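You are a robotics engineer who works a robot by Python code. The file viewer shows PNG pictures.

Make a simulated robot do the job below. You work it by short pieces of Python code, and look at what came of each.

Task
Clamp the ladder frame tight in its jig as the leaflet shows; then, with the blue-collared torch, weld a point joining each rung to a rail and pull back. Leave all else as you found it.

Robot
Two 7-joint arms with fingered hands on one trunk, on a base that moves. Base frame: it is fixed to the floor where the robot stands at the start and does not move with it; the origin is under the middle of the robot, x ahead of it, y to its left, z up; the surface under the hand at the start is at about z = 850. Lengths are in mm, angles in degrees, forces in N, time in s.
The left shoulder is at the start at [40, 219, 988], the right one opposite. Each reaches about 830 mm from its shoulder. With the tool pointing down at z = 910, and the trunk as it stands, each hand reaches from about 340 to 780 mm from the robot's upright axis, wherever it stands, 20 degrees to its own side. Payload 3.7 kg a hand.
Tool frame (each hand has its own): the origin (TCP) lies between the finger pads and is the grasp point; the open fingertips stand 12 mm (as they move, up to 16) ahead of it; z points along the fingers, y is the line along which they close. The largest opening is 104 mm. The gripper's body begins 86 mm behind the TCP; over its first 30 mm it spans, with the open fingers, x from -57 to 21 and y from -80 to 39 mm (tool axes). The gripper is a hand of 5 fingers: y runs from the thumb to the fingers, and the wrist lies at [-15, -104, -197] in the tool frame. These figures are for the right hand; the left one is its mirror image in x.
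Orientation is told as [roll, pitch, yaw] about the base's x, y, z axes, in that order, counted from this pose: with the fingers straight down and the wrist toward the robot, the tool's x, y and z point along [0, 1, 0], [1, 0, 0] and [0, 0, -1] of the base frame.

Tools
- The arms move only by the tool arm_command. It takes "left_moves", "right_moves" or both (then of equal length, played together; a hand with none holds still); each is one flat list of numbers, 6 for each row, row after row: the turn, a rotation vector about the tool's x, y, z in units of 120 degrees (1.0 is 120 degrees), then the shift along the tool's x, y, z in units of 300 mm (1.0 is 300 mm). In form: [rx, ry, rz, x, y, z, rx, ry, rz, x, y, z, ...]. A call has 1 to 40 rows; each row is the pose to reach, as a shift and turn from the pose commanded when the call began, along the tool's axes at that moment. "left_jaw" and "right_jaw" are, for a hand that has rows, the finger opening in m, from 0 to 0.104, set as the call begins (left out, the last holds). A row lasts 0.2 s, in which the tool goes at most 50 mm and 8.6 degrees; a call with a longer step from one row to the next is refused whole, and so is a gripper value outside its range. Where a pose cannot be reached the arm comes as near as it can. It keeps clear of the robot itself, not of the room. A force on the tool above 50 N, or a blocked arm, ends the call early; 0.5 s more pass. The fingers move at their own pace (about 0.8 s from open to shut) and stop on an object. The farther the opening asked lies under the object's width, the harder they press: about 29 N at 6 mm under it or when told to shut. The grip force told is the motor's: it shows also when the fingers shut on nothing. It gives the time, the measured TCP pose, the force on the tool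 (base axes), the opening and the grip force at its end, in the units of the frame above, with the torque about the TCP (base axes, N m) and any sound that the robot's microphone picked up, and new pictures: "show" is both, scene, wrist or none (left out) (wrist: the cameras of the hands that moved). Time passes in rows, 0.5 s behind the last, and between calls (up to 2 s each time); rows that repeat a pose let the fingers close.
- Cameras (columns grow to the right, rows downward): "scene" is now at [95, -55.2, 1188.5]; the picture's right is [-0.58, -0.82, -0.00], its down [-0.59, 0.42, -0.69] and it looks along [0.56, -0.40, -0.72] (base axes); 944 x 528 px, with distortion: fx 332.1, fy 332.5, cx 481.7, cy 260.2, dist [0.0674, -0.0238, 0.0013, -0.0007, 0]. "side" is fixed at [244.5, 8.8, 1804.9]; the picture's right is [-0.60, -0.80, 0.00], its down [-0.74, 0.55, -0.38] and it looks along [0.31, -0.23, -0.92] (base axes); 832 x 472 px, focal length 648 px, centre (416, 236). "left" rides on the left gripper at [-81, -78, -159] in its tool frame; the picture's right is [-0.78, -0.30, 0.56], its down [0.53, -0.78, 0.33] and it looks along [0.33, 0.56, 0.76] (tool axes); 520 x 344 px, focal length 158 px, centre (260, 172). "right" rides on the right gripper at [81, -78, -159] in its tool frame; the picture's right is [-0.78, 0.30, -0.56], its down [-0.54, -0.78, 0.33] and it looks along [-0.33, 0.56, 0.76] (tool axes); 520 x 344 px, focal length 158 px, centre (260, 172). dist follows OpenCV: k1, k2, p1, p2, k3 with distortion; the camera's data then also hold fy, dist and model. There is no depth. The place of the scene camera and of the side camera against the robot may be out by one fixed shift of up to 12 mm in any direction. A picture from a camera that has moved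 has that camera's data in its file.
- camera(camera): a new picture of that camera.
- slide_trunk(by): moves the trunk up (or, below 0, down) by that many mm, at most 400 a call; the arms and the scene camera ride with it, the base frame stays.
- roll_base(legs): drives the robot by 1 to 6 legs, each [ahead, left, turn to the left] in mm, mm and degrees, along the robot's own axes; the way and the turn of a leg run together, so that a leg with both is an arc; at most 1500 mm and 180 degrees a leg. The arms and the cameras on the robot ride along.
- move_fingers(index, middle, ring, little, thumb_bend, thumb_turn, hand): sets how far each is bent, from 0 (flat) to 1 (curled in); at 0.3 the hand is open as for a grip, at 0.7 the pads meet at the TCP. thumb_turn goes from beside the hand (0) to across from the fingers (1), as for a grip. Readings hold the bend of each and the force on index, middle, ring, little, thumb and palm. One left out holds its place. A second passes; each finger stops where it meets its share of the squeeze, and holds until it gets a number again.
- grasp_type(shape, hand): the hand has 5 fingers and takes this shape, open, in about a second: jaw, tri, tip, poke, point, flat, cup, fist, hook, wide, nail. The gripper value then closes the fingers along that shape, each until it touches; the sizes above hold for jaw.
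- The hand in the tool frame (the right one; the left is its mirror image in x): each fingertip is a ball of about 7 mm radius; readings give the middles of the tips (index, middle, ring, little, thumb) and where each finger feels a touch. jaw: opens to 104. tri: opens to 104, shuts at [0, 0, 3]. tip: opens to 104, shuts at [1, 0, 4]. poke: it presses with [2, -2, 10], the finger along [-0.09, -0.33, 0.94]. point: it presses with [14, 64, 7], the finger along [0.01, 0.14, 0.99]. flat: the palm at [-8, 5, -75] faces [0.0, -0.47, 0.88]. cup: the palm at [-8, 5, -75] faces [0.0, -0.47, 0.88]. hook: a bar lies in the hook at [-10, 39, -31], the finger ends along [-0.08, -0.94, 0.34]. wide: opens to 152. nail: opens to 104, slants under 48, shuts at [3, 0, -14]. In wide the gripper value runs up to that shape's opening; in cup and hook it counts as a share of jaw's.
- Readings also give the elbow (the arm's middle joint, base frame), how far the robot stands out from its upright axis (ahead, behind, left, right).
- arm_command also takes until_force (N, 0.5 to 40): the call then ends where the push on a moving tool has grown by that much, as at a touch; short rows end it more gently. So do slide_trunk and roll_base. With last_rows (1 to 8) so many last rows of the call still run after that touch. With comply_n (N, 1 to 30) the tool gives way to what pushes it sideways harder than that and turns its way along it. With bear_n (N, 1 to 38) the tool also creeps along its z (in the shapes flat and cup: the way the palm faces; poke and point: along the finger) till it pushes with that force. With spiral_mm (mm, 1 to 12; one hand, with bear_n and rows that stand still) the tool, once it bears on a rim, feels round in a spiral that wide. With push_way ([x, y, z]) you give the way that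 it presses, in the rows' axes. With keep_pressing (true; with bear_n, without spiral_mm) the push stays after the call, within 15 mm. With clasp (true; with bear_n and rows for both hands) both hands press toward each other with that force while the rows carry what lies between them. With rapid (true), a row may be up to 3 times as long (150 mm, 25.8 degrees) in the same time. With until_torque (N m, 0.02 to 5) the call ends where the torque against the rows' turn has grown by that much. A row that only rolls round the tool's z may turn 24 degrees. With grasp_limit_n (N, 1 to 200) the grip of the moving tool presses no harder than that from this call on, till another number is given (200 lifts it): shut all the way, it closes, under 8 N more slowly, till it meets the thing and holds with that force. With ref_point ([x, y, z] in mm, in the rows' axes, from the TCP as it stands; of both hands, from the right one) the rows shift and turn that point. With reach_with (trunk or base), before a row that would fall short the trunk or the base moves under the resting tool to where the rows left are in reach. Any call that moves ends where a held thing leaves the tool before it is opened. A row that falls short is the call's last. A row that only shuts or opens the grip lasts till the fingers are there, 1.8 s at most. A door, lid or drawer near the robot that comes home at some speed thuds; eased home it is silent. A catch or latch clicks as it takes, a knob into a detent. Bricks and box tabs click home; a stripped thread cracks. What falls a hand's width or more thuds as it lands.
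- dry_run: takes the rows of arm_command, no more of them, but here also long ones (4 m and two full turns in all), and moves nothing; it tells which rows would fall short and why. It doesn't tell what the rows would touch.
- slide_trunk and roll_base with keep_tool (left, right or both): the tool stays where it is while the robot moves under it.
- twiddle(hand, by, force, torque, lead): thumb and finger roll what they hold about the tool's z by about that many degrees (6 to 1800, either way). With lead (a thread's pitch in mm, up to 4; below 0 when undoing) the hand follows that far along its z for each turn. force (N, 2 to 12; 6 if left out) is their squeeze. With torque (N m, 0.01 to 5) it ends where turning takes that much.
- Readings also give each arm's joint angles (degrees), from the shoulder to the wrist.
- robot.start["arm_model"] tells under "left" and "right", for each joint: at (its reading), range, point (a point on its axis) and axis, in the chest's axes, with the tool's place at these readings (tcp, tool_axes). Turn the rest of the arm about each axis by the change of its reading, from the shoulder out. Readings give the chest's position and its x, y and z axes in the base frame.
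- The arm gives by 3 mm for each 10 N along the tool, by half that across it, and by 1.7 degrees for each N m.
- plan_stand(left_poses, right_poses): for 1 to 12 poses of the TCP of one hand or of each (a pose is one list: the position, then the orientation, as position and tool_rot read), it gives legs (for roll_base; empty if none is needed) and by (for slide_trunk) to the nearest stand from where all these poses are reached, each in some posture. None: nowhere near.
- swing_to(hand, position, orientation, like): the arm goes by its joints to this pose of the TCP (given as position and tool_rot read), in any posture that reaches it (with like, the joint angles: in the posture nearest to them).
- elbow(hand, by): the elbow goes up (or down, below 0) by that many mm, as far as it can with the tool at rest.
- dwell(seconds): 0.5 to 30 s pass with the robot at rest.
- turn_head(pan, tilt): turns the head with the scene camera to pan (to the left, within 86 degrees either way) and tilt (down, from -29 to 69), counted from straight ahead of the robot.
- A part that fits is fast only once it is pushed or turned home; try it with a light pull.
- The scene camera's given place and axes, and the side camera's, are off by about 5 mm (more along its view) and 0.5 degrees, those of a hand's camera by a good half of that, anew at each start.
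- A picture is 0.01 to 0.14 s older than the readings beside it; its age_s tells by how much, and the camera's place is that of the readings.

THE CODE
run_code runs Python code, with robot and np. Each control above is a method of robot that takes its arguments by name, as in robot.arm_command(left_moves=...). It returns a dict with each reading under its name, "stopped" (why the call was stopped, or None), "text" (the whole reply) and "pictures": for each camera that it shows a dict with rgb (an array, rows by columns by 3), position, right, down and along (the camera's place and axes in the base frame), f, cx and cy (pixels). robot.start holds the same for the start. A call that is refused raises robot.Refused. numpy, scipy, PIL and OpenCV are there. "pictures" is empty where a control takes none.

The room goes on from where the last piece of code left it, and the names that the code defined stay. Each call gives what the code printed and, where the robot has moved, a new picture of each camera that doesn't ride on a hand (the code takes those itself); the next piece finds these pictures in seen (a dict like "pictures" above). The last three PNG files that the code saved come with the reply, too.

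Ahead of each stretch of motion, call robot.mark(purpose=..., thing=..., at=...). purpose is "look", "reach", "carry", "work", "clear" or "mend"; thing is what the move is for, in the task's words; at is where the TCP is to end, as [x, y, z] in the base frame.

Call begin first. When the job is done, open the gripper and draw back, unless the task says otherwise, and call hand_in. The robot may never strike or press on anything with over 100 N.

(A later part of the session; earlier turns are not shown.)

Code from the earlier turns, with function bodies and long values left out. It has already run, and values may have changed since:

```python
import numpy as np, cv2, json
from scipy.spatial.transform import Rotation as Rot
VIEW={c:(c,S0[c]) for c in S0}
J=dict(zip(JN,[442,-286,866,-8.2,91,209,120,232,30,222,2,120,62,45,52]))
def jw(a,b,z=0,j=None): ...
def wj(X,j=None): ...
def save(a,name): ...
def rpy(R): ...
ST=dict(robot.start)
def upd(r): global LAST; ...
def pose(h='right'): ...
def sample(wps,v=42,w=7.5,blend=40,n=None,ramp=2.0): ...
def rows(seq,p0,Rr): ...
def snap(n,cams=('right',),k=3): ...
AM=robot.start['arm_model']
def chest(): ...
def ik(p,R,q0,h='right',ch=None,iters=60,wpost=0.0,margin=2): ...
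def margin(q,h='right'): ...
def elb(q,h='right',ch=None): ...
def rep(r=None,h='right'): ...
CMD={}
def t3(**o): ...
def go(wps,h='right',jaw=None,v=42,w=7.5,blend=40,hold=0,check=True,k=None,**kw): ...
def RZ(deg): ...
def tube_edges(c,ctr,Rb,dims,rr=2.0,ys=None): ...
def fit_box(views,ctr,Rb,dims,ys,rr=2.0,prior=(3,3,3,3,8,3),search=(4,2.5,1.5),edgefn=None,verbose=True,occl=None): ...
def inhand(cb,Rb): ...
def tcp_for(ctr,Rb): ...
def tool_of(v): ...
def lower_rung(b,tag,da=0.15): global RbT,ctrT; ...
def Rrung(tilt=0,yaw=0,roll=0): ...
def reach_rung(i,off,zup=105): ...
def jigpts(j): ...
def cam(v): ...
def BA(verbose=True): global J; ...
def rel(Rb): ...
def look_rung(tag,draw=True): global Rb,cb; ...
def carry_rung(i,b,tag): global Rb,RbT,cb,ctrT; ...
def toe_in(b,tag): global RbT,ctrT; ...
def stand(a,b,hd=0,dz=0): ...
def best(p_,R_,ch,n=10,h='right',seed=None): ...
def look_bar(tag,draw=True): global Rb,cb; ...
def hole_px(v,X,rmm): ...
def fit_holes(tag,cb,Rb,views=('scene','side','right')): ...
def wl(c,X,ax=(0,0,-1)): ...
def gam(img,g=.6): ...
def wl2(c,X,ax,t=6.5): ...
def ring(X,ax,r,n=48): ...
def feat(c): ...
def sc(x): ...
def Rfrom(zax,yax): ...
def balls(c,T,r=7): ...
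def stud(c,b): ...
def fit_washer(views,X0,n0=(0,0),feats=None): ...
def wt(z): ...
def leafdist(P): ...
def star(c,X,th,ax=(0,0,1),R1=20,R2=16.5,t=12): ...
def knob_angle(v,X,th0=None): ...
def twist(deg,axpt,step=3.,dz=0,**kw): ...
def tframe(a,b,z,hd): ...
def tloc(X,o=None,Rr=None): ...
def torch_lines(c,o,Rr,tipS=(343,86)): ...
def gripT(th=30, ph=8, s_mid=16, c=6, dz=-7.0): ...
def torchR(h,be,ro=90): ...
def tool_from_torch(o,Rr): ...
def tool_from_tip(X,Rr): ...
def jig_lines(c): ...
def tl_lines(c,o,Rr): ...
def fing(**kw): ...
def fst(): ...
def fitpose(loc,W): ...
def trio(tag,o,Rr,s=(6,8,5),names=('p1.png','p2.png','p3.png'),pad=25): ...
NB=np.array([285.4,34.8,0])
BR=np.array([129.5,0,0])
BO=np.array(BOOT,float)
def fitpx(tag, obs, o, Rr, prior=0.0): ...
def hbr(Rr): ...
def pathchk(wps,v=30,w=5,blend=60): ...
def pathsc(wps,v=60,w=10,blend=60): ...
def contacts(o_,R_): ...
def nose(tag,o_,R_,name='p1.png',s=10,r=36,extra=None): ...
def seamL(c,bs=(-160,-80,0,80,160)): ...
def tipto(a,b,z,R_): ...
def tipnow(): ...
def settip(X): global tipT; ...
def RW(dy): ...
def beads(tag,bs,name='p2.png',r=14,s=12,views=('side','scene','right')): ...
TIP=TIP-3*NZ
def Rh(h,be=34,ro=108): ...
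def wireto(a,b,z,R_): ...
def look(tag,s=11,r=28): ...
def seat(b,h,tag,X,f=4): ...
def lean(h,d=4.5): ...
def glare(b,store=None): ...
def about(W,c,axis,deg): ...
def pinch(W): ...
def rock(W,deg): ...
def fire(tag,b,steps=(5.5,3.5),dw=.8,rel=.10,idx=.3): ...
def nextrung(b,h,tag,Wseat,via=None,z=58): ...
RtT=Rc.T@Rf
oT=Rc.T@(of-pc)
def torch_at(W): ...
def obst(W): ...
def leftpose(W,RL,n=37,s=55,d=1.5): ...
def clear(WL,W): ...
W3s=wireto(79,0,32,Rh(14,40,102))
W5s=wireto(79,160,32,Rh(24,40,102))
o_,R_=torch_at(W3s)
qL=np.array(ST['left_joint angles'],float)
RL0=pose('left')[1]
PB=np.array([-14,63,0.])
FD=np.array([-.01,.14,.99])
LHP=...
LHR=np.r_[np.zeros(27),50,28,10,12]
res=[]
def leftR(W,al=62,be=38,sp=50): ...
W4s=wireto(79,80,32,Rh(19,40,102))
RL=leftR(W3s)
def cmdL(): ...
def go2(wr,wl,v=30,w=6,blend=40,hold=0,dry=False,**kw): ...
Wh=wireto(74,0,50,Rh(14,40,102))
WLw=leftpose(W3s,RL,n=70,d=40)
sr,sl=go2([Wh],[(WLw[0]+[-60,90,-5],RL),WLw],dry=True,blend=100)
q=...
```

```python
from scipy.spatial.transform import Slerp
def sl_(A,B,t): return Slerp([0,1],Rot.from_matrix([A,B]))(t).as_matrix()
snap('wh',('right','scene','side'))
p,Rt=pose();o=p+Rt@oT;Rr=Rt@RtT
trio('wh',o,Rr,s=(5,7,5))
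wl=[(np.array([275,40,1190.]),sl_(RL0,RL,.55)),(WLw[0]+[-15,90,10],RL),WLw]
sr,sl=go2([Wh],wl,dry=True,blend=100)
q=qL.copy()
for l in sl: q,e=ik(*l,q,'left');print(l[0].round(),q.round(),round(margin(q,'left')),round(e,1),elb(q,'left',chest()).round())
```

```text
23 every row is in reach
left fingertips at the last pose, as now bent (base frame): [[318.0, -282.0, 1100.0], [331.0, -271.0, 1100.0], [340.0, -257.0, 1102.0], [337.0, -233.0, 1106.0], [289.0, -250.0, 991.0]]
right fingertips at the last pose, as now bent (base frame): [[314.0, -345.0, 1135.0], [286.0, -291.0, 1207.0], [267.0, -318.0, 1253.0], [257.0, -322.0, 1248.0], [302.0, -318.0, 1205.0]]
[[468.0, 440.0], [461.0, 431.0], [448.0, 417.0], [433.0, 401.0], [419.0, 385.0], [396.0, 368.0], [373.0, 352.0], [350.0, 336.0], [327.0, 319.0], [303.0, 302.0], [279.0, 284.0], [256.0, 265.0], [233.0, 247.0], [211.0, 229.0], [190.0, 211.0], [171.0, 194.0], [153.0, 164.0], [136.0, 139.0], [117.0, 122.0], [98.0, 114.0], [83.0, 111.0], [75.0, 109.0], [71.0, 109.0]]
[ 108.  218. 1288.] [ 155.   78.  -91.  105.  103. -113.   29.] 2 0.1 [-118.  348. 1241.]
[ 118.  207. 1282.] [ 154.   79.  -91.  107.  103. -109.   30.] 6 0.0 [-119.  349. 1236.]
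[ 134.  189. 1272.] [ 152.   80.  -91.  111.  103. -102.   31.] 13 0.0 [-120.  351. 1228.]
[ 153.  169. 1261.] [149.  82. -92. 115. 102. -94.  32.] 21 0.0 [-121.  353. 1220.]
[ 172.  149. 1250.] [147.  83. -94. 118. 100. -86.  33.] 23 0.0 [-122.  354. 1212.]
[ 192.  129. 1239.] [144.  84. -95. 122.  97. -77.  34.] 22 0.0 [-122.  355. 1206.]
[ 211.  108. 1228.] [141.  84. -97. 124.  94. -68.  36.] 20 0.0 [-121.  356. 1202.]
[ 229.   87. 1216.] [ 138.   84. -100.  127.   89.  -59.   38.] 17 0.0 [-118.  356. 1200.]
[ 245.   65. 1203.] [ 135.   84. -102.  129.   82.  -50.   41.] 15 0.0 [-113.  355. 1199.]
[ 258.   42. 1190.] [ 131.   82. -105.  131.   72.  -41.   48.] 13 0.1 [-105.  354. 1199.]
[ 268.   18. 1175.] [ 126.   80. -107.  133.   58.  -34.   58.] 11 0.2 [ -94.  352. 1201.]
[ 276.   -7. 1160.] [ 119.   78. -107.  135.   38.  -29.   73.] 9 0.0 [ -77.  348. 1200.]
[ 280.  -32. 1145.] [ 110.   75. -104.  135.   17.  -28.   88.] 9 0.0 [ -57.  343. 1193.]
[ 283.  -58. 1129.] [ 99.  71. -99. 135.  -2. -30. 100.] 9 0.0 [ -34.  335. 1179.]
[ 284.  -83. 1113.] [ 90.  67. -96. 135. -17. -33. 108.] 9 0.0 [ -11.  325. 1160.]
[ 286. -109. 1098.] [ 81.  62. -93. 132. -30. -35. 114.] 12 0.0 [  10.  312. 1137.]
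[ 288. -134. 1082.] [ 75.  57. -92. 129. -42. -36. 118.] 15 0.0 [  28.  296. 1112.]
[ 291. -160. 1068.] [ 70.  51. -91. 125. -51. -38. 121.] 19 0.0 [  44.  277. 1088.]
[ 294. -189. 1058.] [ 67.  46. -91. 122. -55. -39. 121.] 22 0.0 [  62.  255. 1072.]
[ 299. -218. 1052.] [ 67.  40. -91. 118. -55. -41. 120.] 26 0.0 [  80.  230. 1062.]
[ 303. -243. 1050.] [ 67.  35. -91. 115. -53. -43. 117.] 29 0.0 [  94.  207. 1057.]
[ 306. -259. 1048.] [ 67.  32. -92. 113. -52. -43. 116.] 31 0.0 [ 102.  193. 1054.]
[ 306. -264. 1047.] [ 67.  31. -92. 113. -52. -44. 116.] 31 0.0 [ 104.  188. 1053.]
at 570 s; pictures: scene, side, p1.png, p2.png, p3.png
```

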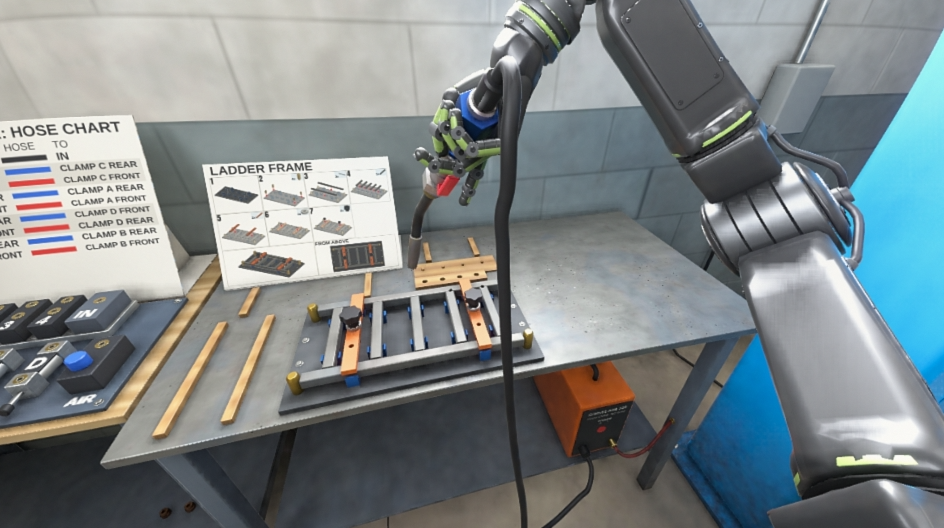

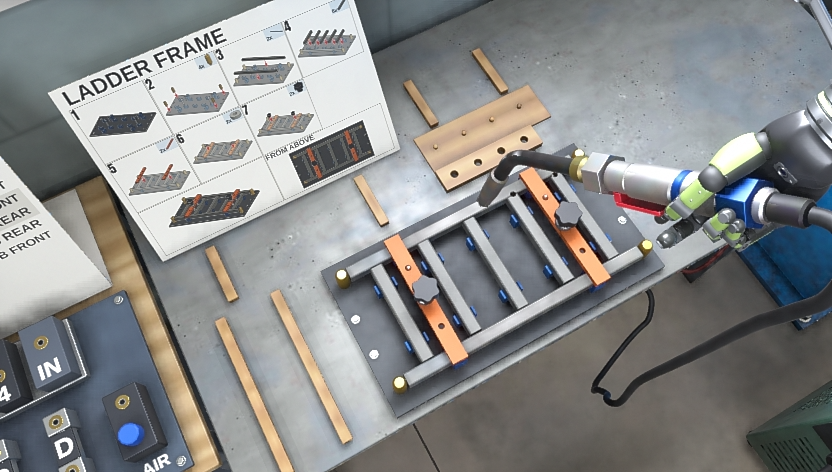

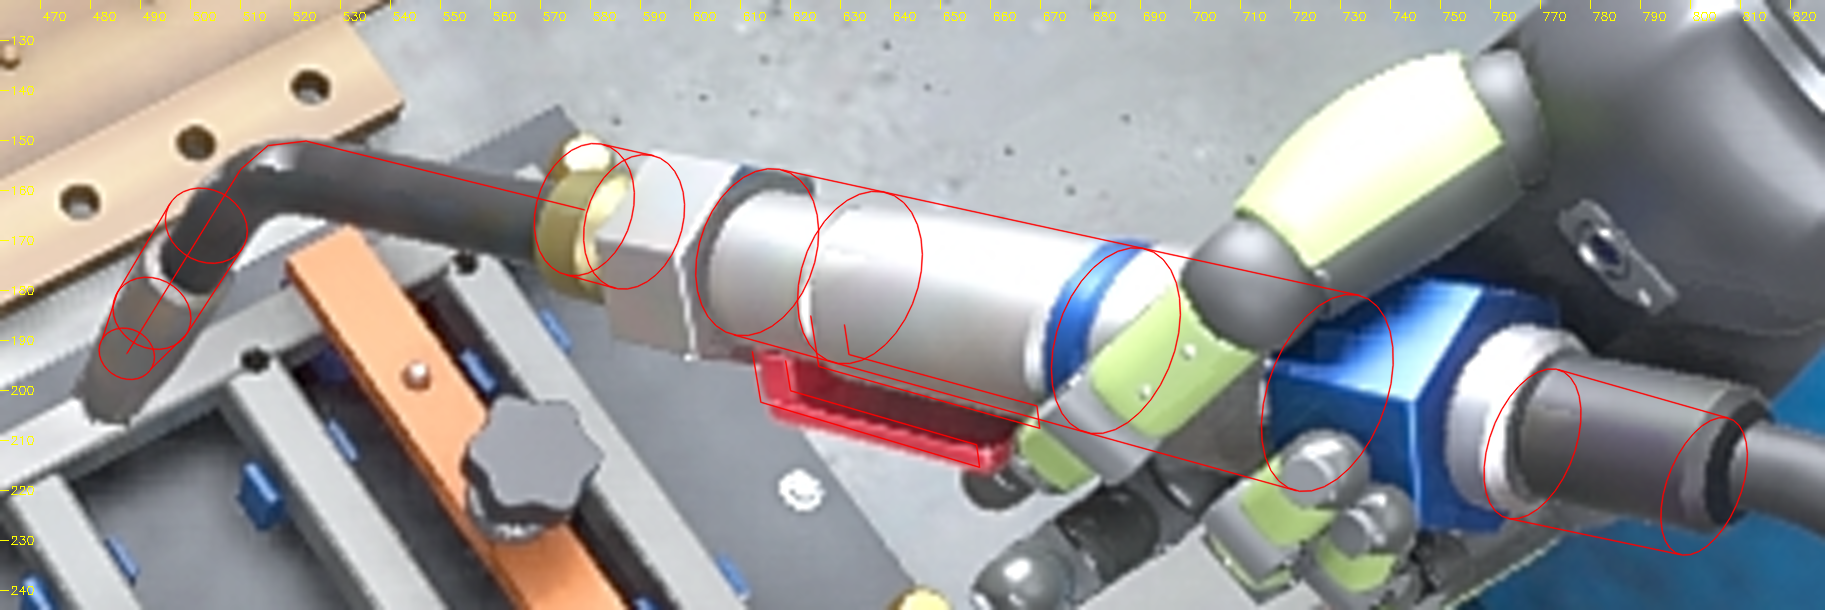

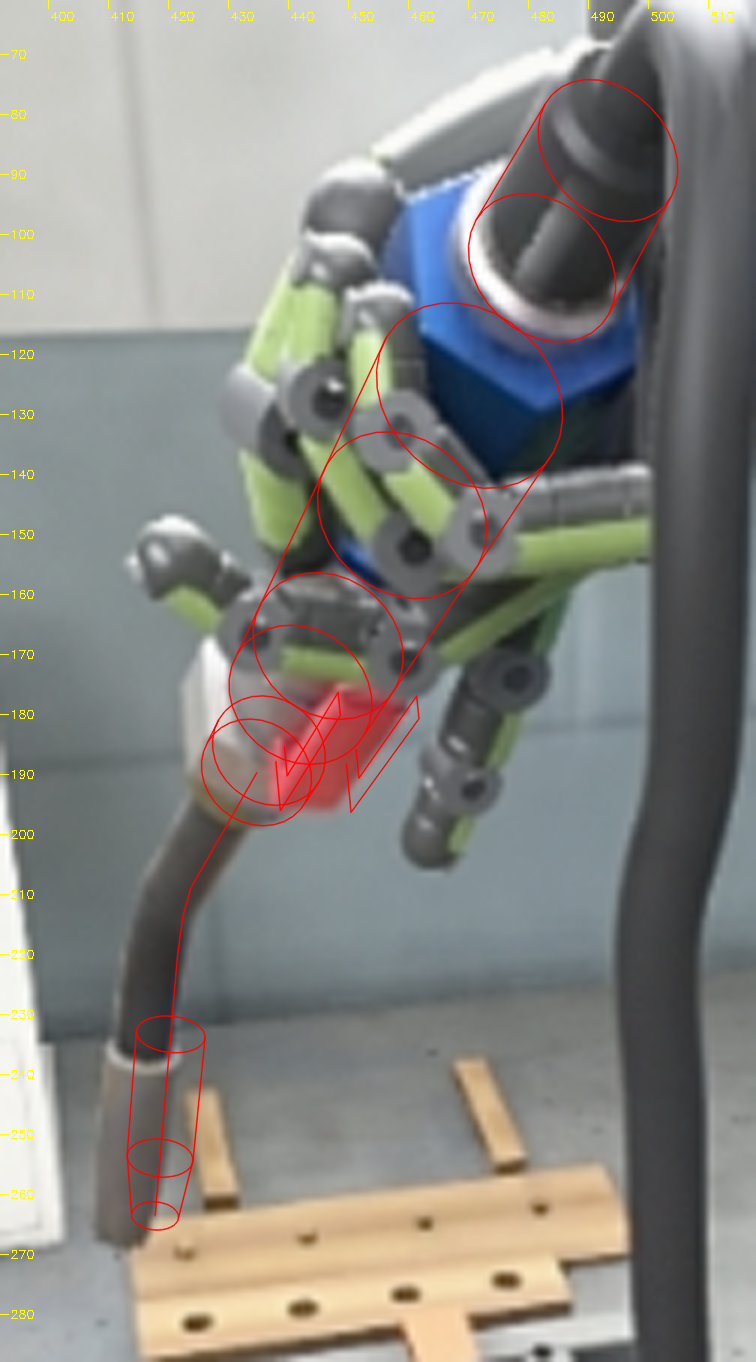

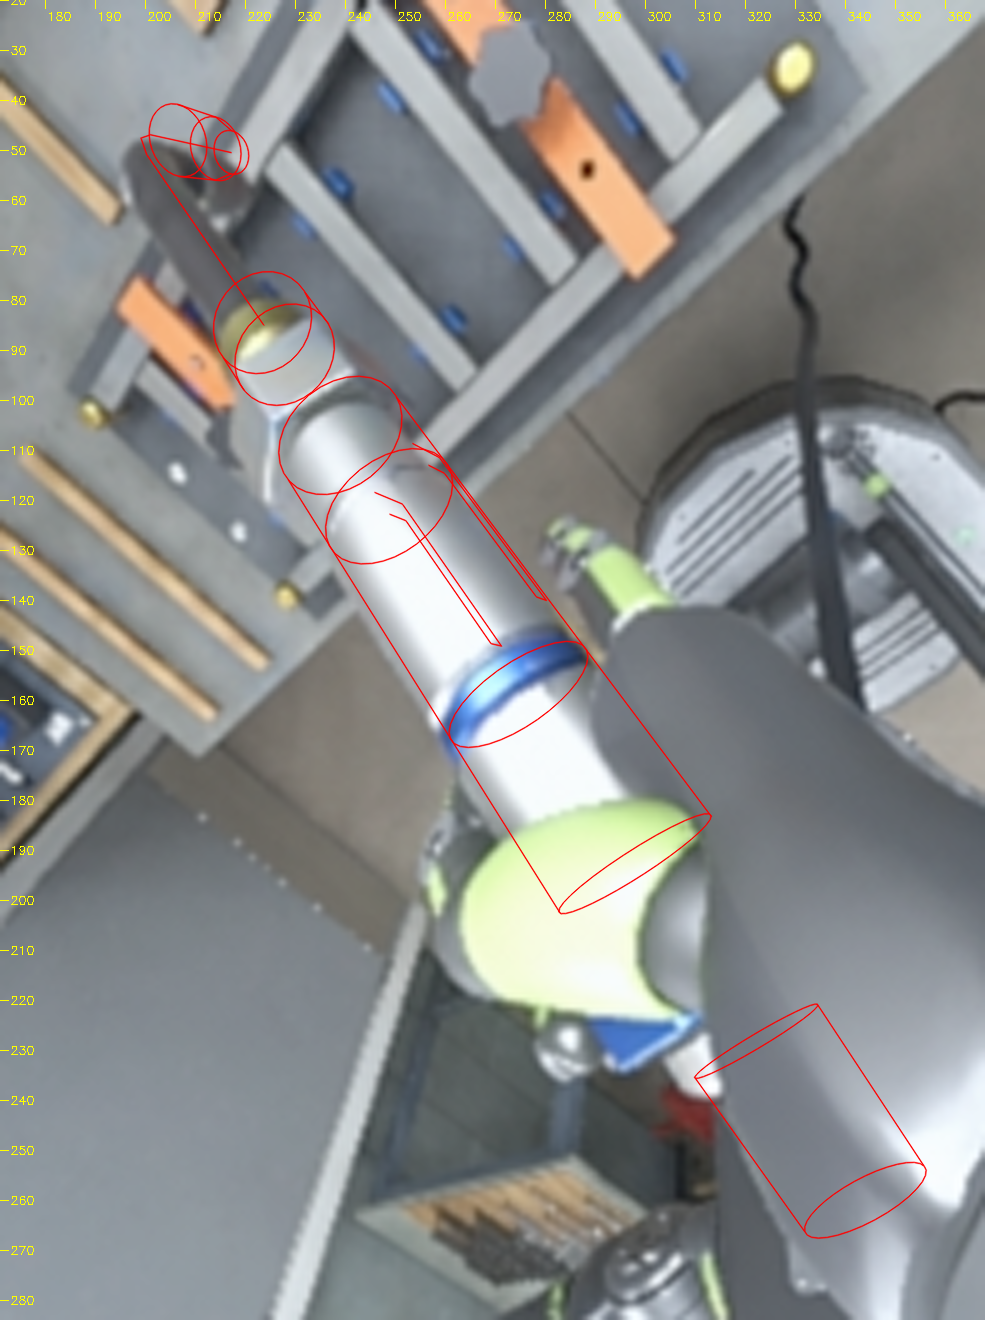

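```python
obs=[('side',NB,(498,176),1),('side',BR,(579,169),1),('side',TIP,(483,201.5),1),('side',BO,(807,214),1),('side',(0,0,0),(685,189),.7),
('scene',NB,(415.8,237),1),('scene',TIP,(412,267),1),('scene',BO,(497,84),.3),
('right',BR,(223.5,87.5),.6),('right',(0,0,0),(275.5,160),.5),('right',TIP,(216.5,58),.5)]
oh,Rh_=fitpx('wh',obs,o,Rr)
X=t3(whside=(483,201.5),whscene=(412,267))[0]
print(wj(oh+Rh_@TIP),wj(X),hbr(Rh_))
pc,Rc=CMD['right'];RtT=Rc.T@Rh_;oT=Rc.T@(oh-pc);settip((X+oh+Rh_@TIP)/2)
RO=hbr(Rh_)[2]
W3s=wireto(79,0,32,Rh(15,40,RO));Wh=wireto(74,0,50,Rh(15,40,RO));RL=leftR(W3s);WLw=leftpose(W3s,RL,n=72,d=45)
wl=[(np.array([280,40,1190.]),sl_(RL0,RL,.55)),(WLw[0]+[-10,90,10],RL),WLw]
robot.mark(purpose='reach',thing='seam of rung 3 with the wire, and the torch trigger with the left index',at=[float(x) for x in Wh[0]])
r=upd(robot.grasp_type(shape='point',hand='left'));rep(r);print(ST['left_fingertips'])
r=go2([Wh],wl,v=34,w=6.5,blend=100,hold=2);fst();print(ST['left_joint angles'])
look('wi')
```

```text
res [[-0.5, -0.5], [1.8, 0.0], [-0.5, -0.5], [-0.9, -0.7], [0.2, 0.4], [-0.7, 0.4], [0.4, 0.0], [0.3, 0.1], [1.1, 2.6], [-0.4, -0.5], [0.4, -0.2]]
[ 60.42  -4.55 126.3 ] [ 58.79  -4.   127.67] [ 16.4  41.7 102.8]
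t 571.9 | jig [-147.6  -28.5  428.4] rot [ 22.3  73.6 -63.9] F [-0.5, -0.4, -11.9] T [0.48, 0.11, 0.04] gap 61.3 grip 24.0 ff [0.0, 15.2, 7.9, 7.5, 14.9, 2.6]  
     {'right_touch': [None, [-6.3, 33.8, -53.2], [-28.3, 13.9, -52.0], [-33.9, -16.4, -42.8], [0.4, -15.6, -68.0]]}
[[-14.5, 66.9, -1.9], [9.2, -6.7, -54.4], [25.2, -9.9, -58.3], [38.4, -11.3, -60.6], [-17.8, 32.1, -27.0]]
t 577.2 | jig [-142.8  -24.9  356.5] rot [ 27.5  73.3 -60. ] F [0.3, 0.2, -10.2] T [0.49, 0.11, 0.03] gap 61.2 grip 23.9 ff [0.0, 15.5, 7.5, 6.8, 15.1, 3.4]  
     {'right_mean force': [0.11, -0.48, -10.59], 'right_touch': [None, [-7.7, 33.4, -53.1], [-29.2, 14.2, -51.6], [-33.6, -17.3, -43.6], [0.9, -15.1, -66.9]]}
t 577.2 | jig [-142.8    8.1  184. ] rot [ -5.7 -68.1 -30.1] F [-0.4, -0.3, 0.8] T [0.0, 0.05, 0.04] gap 95.9 grip 0.1 ff [0.0, 0.0, 0.1, 0.1, 0.0, 0.0]  
     {'right_mean force': [0.11, -0.48, -10.59], 'right_touch': [None, [-7.7, 33.4, -53.1], [-29.2, 14.2, -51.6], [-33.6, -17.3, -43.6], [0.9, -15.1, -66.9]]}
   bend [0.0, 0.66, 0.88, 0.87, 0.89, 0.94] tips [[9.7, 99.8, -30.0], [-11.4, 13.7, 2.1], [-23.2, -24.8, -38.2], [-33.9, -20.4, -41.9], [6.2, 24.5, -23.1]]
   touch [None, [-7.7, 33.4, -53.1], [-29.2, 14.2, -51.6], [-33.6, -17.3, -43.6], [0.9, -15.1, -66.9]]
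[65.7, 31.8, -90.5, 114.6, -50.5, -44.4, 113.8]
model nozzle [72.9 -2.2 61.8] wire [74.  0. 50.] px [[472.9, 213.8], [413.6, 288.6], [216.7, 57.5]] back px [[487.3, 192.3], [416.5, 262.8]]
at 577 s; pictures: scene, side, p1.png
```

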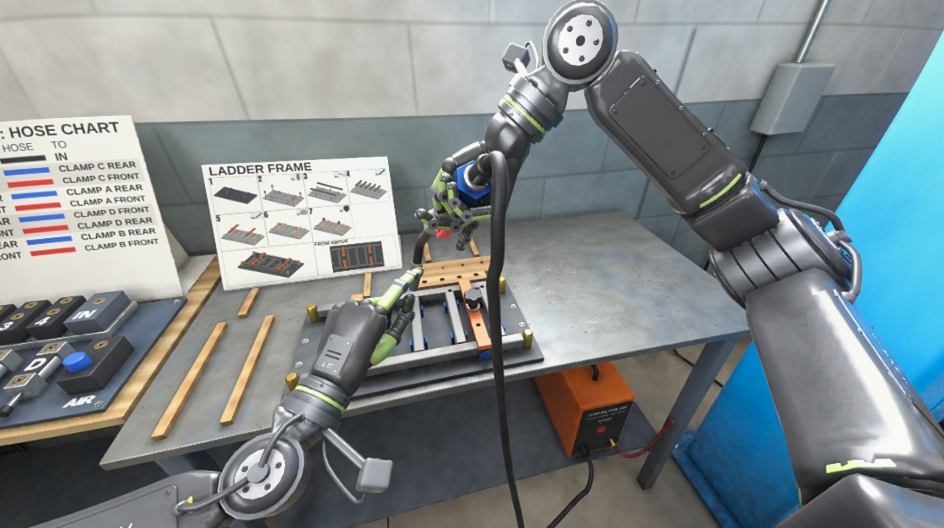

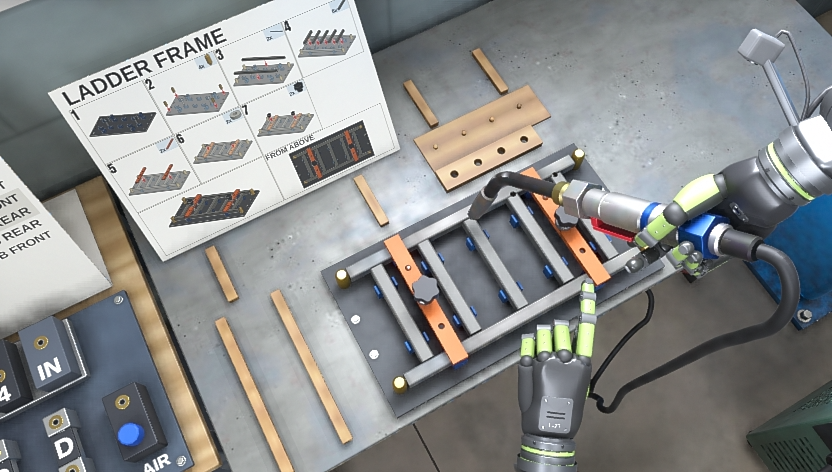

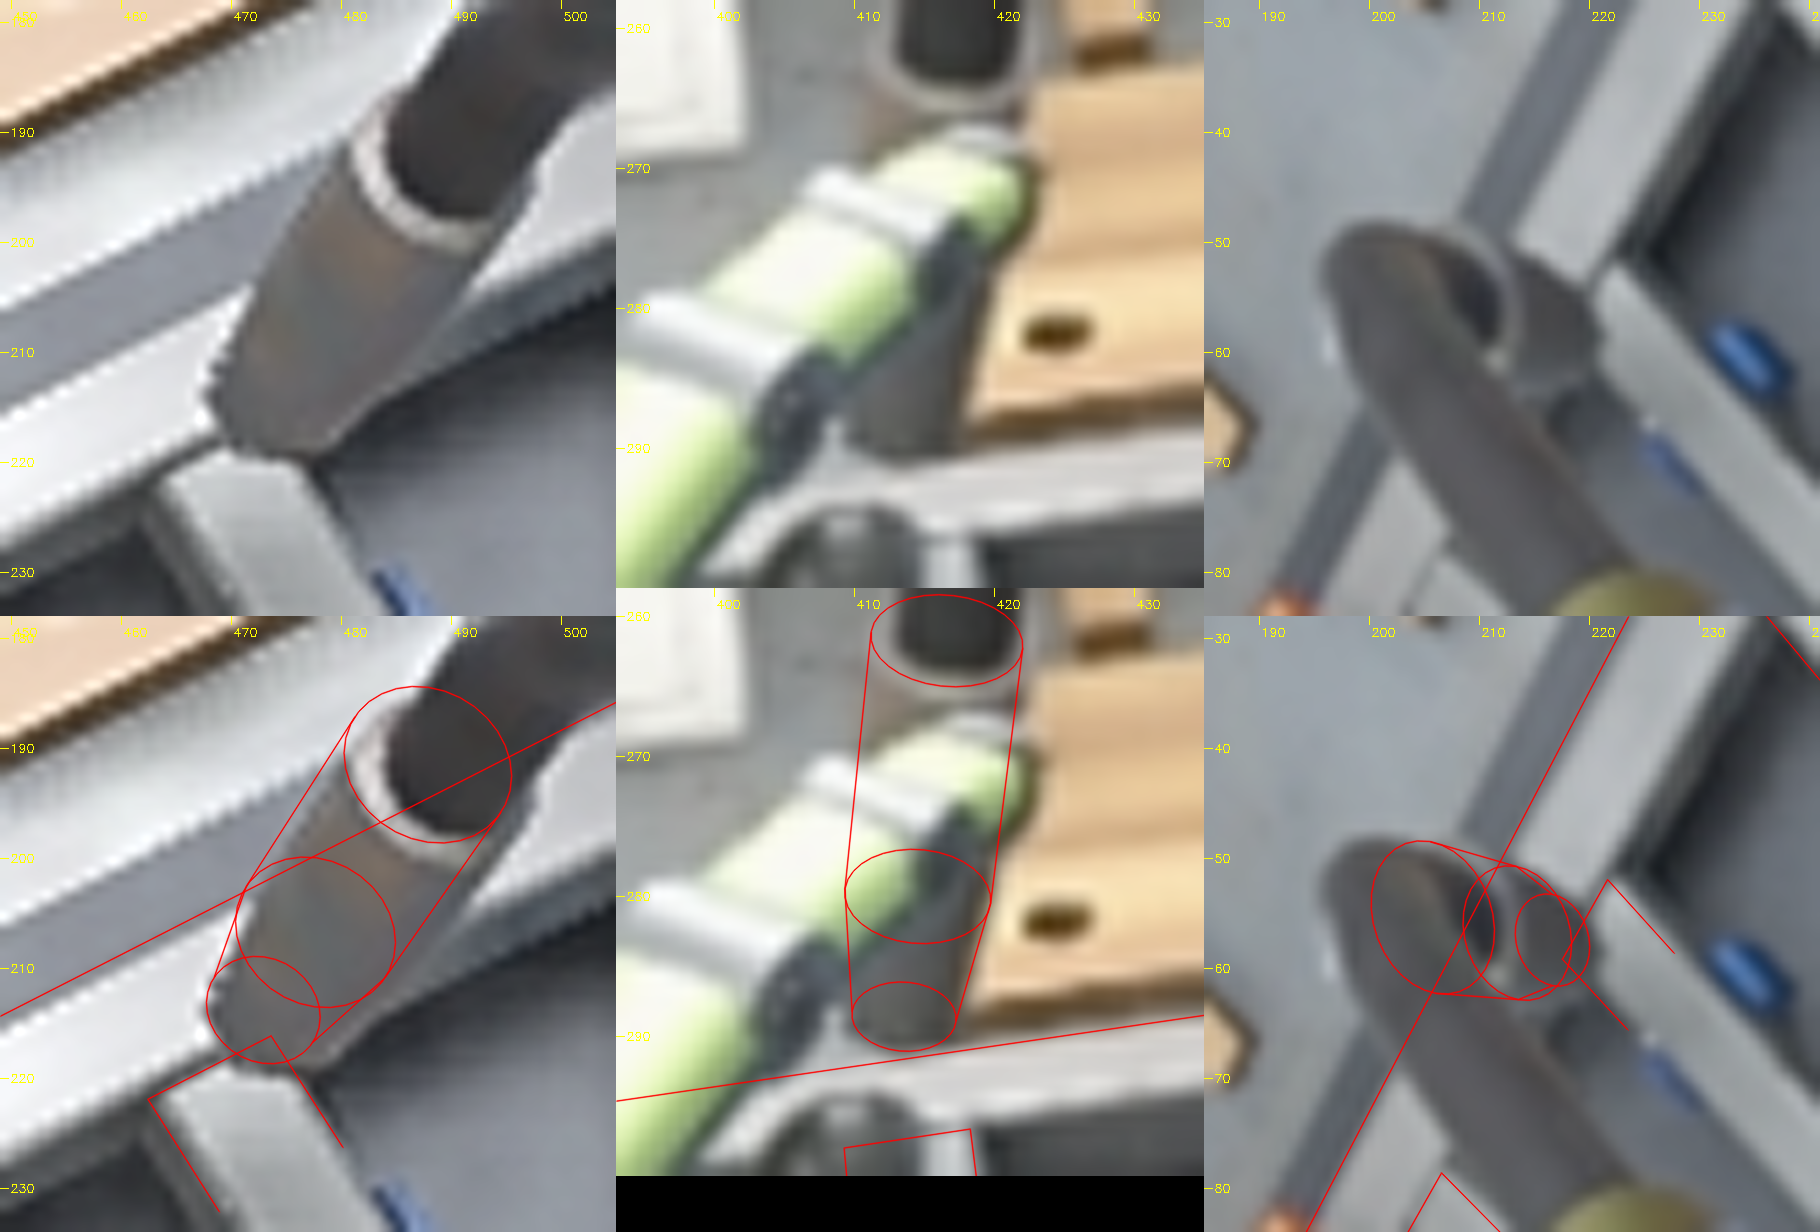

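```python
PB=np.array([-14.5,66.9,-1.9])
X,e=t3(wiside=(473.4,214.7),wiscene=(413.6,288.6));print(wj(X),e)
def seat(b,h,tag,X=None):
    if X is not None: settip(X)
    R_=Rh(h,40,RO);hd=np.radians(h+4);u=np.array([.57*np.cos(hd),.57*np.sin(hd),-.82]);c=np.array([79.2,b,32.7])
    r=go([wireto(*(c-u*6),R_),wireto(*(c+u*4),R_)],v=4,w=2,blend=4,k=0,hold=2);fst()
    look(tag)
seat(0,15,'wj',X)
```

```text
[71.   -1.94 63.01] [array([ 0.1, -0.2]), array([-0.1,  0.1])]
t 579.4 | jig [-135.1  -24.5  335. ] rot [ 27.7  73.3 -60. ] F [-1.9, -1.1, -7.4] T [0.35, 0.07, -0.09] gap 61.2 grip 23.8 ff [0.0, 14.5, 7.0, 6.6, 15.1, 4.0]  
     {'right_mean force': [-2.05, -0.39, -7.95], 'right_touch': [None, [-7.3, 34.1, -53.0], [-28.6, 13.4, -52.0], [-34.5, -17.6, -42.8], [1.6, -16.0, -67.0]]}
   bend [0.0, 0.66, 0.89, 0.87, 0.89, 0.94] tips [[9.7, 99.8, -30.0], [-11.4, 13.7, 2.1], [-23.2, -24.8, -38.2], [-33.9, -20.4, -41.9], [6.2, 24.5, -23.1]]
   touch [None, [-7.3, 34.1, -53.0], [-28.6, 13.4, -52.0], [-34.5, -17.6, -42.8], [1.6, -16.0, -67.0]]
model nozzle [80.3 -1.4 41.2] wire [81.4  0.7 29.4] px [[469.0, 215.8], [413.9, 293.9], [216.6, 58.4]] back px [[482.8, 194.9], [416.8, 269.0]]
at 579 s; pictures: scene, side, p1.png
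```

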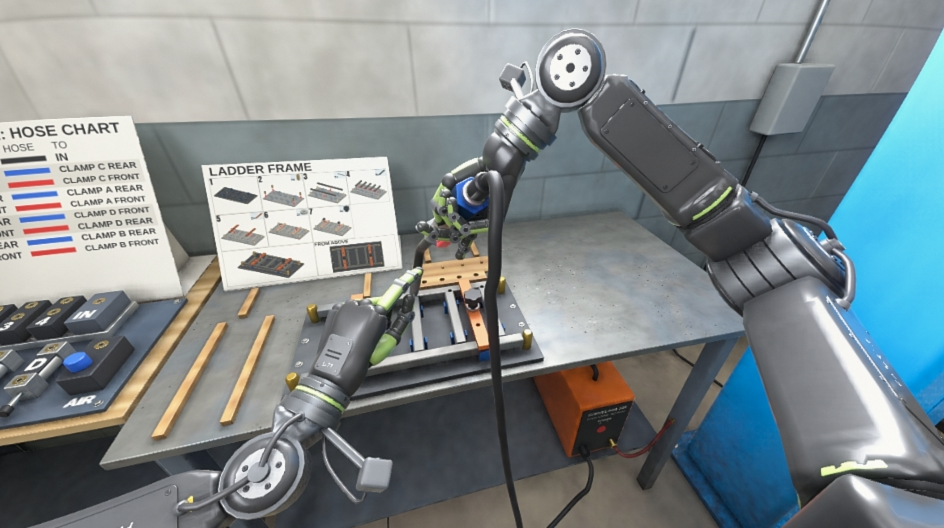

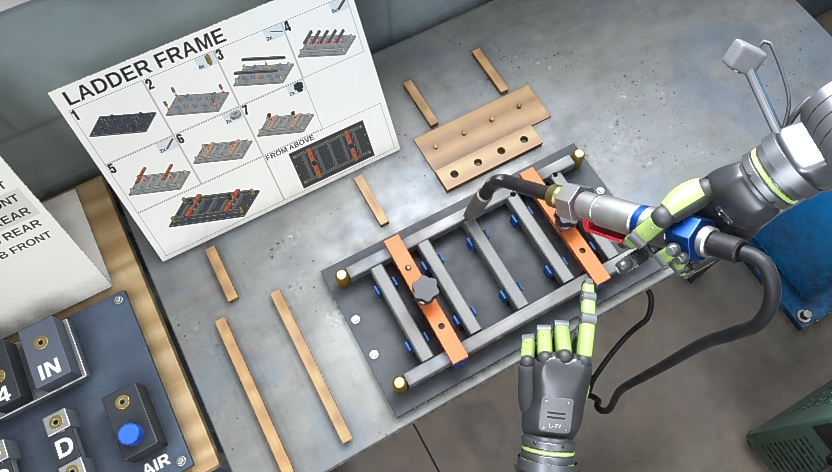

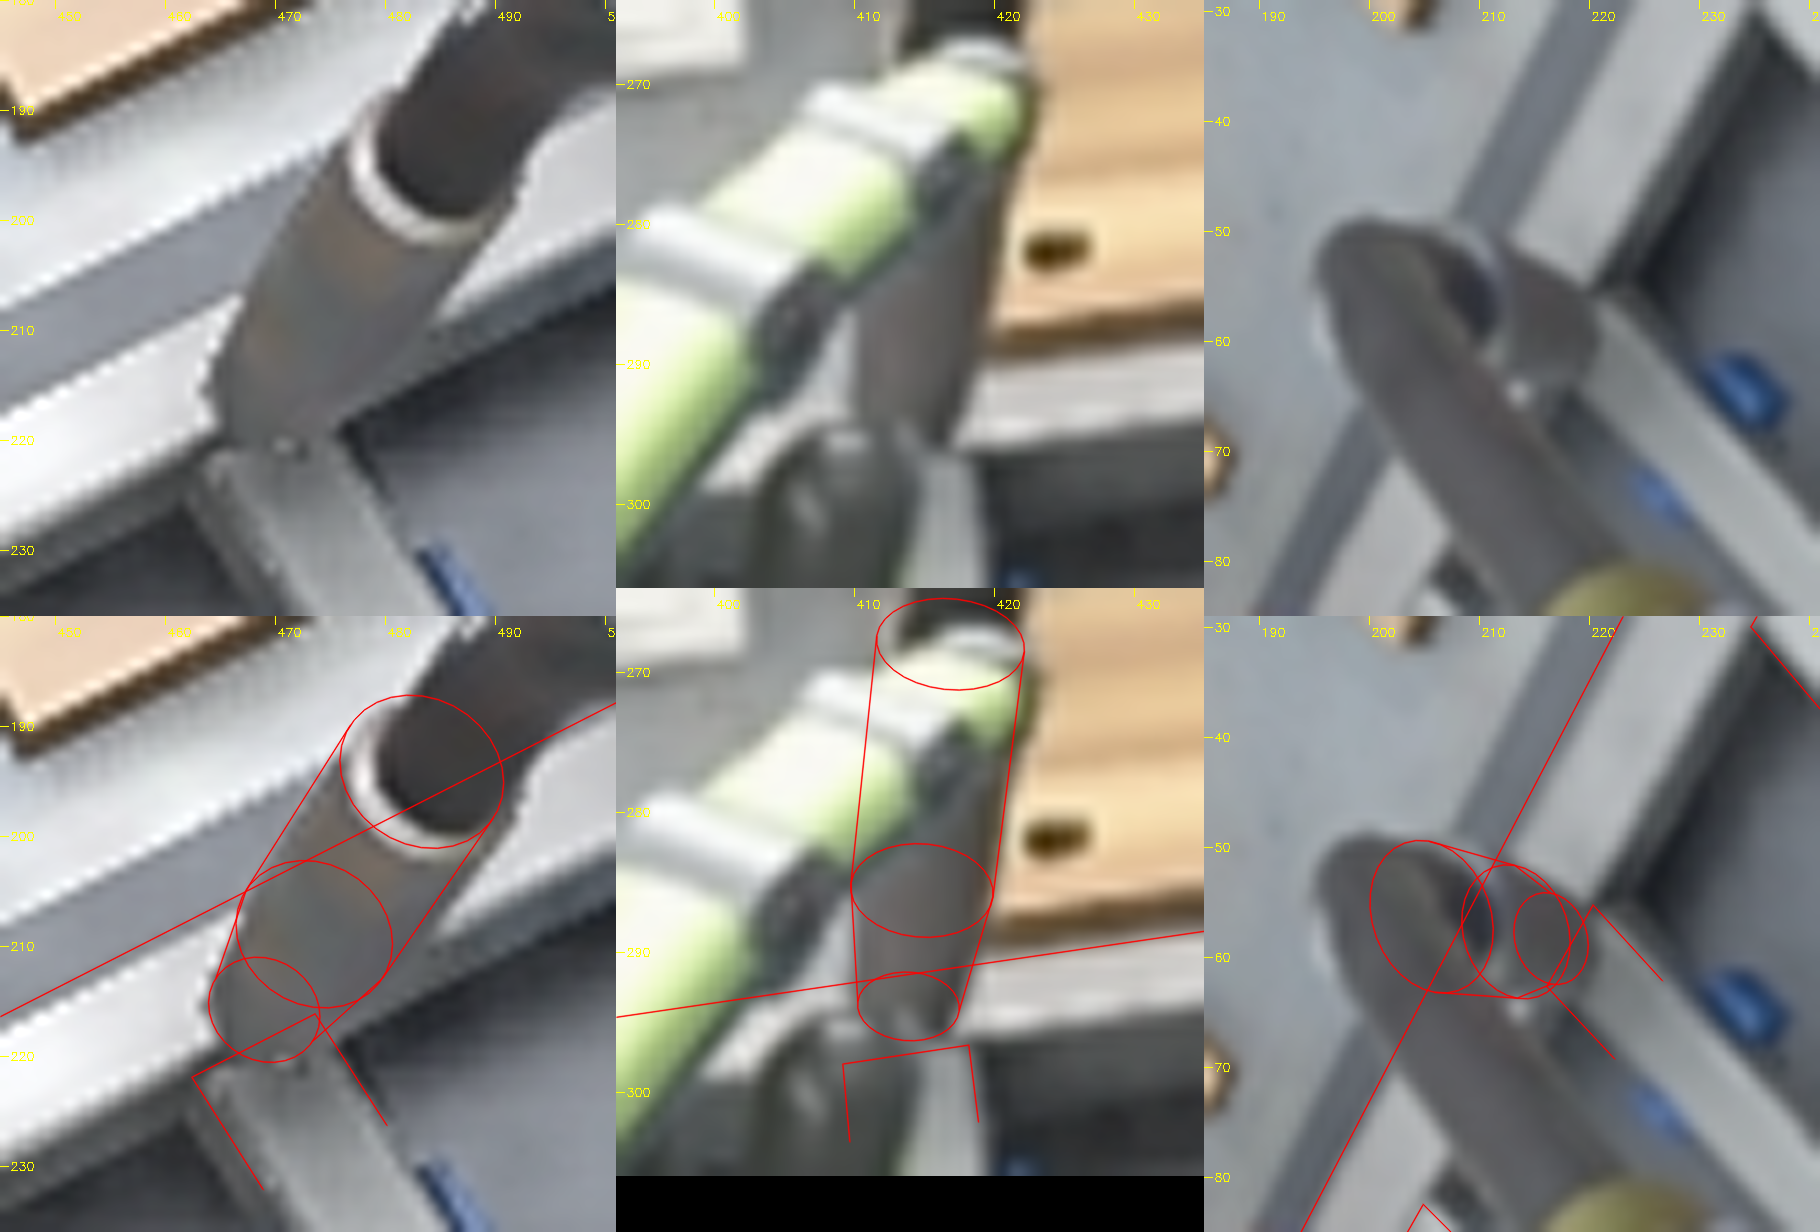

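```python
def weld(tag,b,h,lean=2.0,dw=.9,npress=30.5):
    W=CMD['right'];hd=np.radians(h+4+J['yaw']);u=np.array([.57*np.cos(hd),.57*np.sin(hd),-.82])
    Wm=(W[0]-u*2.5,W[1])          # where the torch really is
    Wl=(W[0]+u*lean,W[1]);RL=cmdL()[1]
    LP=lambda n,d: leftpose(Wm,RL,n=n,d=d)
    g0=glare(b)
    robot.mark(purpose='work',thing='torch trigger, for the weld point joining the rung to the far rail',at=[float(x) for x in LP(npress,1.5)[0]])
    r=go2([Wl],[LP(48,6),LP(41,2),LP(npress,1.5)],v=9,w=3,blend=6);g=glare(b,tag);print('glare',round(g0,2),round(g,2))
    if g<g0+.1 and np.linalg.norm(ST['left_force'])<9:
        r=go([LP(npress-4,1.5)],h='left',v=4,k=0,check=False);g=glare(b,tag);print('glare',round(g,2))
    on=g>g0+.1
    if on: r=upd(robot.dwell(seconds=dw));rep(r);rep(r,'left');print('glare',round(glare(b,tag+'b'),2))
    r=go([LP(44,3),LP(58,18)],h='left',v=14,blend=8,k=0,check=False);print('glare',round(glare(b),2))
    return on
print(weld('f3',0,15))
look('wk')
save(np.hstack([cv2.resize(VIEW[k][1]['rgb'][150:330,430:660],None,fx=4,fy=4) for k in('f3side','f3bside') if k in VIEW]),'p2.png')
```

```text
t 581.9 | jig [-133.3  -25.7  336.6] rot [ 27.2  73.1 -60.5] F [-2.2, -1.7, -3.0] T [0.13, 0.2, -0.02] gap 61.2 grip 24.0 ff [0.1, 14.3, 6.2, 6.4, 16.4, 4.7]  
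     {'left_touch': [[-11.2, 65.4, 5.6], None, None, None, None], 'right_touch': [None, [-7.4, 34.6, -53.3], [-29.3, 14.4, -51.9], [-33.1, -18.4, -43.2], [2.2, -17.1, -67.0]]}
t 581.9 | jig [-108.4  -36.5  200.2] rot [ -5.2 -68.3 -30.7] F [-2.6, 1.6, -2.4] T [-0.02, -0.15, -0.08] gap 95.9 grip 0.1 ff [3.8, 0.0, 0.1, 0.0, 0.0, 0.0]  
     {'left_touch': [[-11.2, 65.4, 5.6], None, None, None, None], 'right_touch': [None, [-7.4, 34.6, -53.3], [-29.3, 14.4, -51.9], [-33.1, -18.4, -43.2], [2.2, -17.1, -67.0]]}
glare 0.0 0.0
t 583.1 | jig [-108.4  -37.5  200.9] rot [ -4.4 -68.3 -31.9] F [-6.4, 1.6, -4.7] T [0.05, -0.34, -0.17] gap 95.9 grip 0.1 ff [8.8, 0.0, 0.1, 0.1, 0.0, 0.0]  
     {'left_touch': [[-10.8, 67.4, 6.0], None, None, None, None], 'right_touch': [None, [-6.8, 33.3, -53.5], [-28.5, 14.5, -52.3], [-32.7, -17.7, -43.2], [2.6, -17.5, -67.6]], 'heard': 'click'}
glare 0.57
t 584.0 | jig [-133.9  -25.2  336.1] rot [ 26.2  72.6 -61.4] F [-0.9, -2.5, 2.1] T [-0.05, 0.27, 0.15] gap 61.5 grip 22.7 ff [0.0, 11.9, 5.3, 5.9, 17.5, 5.6]  
     {'left_touch': [[-10.4, 68.4, 5.6], None, None, None, None], 'right_mean force': [-1.79, -2.25, 1.51], 'right_touch': [None, [-6.6, 33.3, -53.5], [-29.1, 14.0, -52.0], [-32.0, -18.6, -42.8], [2.6, -16.9, -66.7]]}
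t 584.0 | jig [-107.3  -37.5  200.6] rot [ -4.3 -68.2 -32. ] F [-6.3, 0.9, -6.4] T [0.05, -0.32, -0.15] gap 95.9 grip 0.0 ff [9.3, 0.0, 0.1, 0.0, 0.0, 0.0]  
     {'left_touch': [[-10.4, 68.4, 5.6], None, None, None, None], 'right_mean force': [-1.79, -2.25, 1.51], 'right_touch': [None, [-6.6, 33.3, -53.5], [-29.1, 14.0, -52.0], [-32.0, -18.6, -42.8], [2.6, -16.9, -66.7]]}
glare 0.56
t 585.9 | jig [-127.7  -18.6  182. ] rot [ -5.6 -68.1 -30.2] F [0.8, 0.2, -0.1] T [0.01, 0.0, 0.01] gap 95.9 grip 0.1 ff [0.1, 0.1, 0.2, 0.0, 0.1, 0.0]  
     {'right_touch': [None, [-7.2, 33.4, -52.5], [-29.2, 14.4, -51.5], [-34.0, -17.1, -42.6], [2.0, -17.2, -67.1]]}
glare 0.0
True
model nozzle [81.3 -1.1 39.5] wire [82.4  1.1 27.8] px [[468.4, 215.8], [413.7, 294.4], [215.4, 60.2]] back px [[482.0, 195.0], [416.6, 269.7]]
at 586 s; pictures: scene, side, p1.png, p2.png
```

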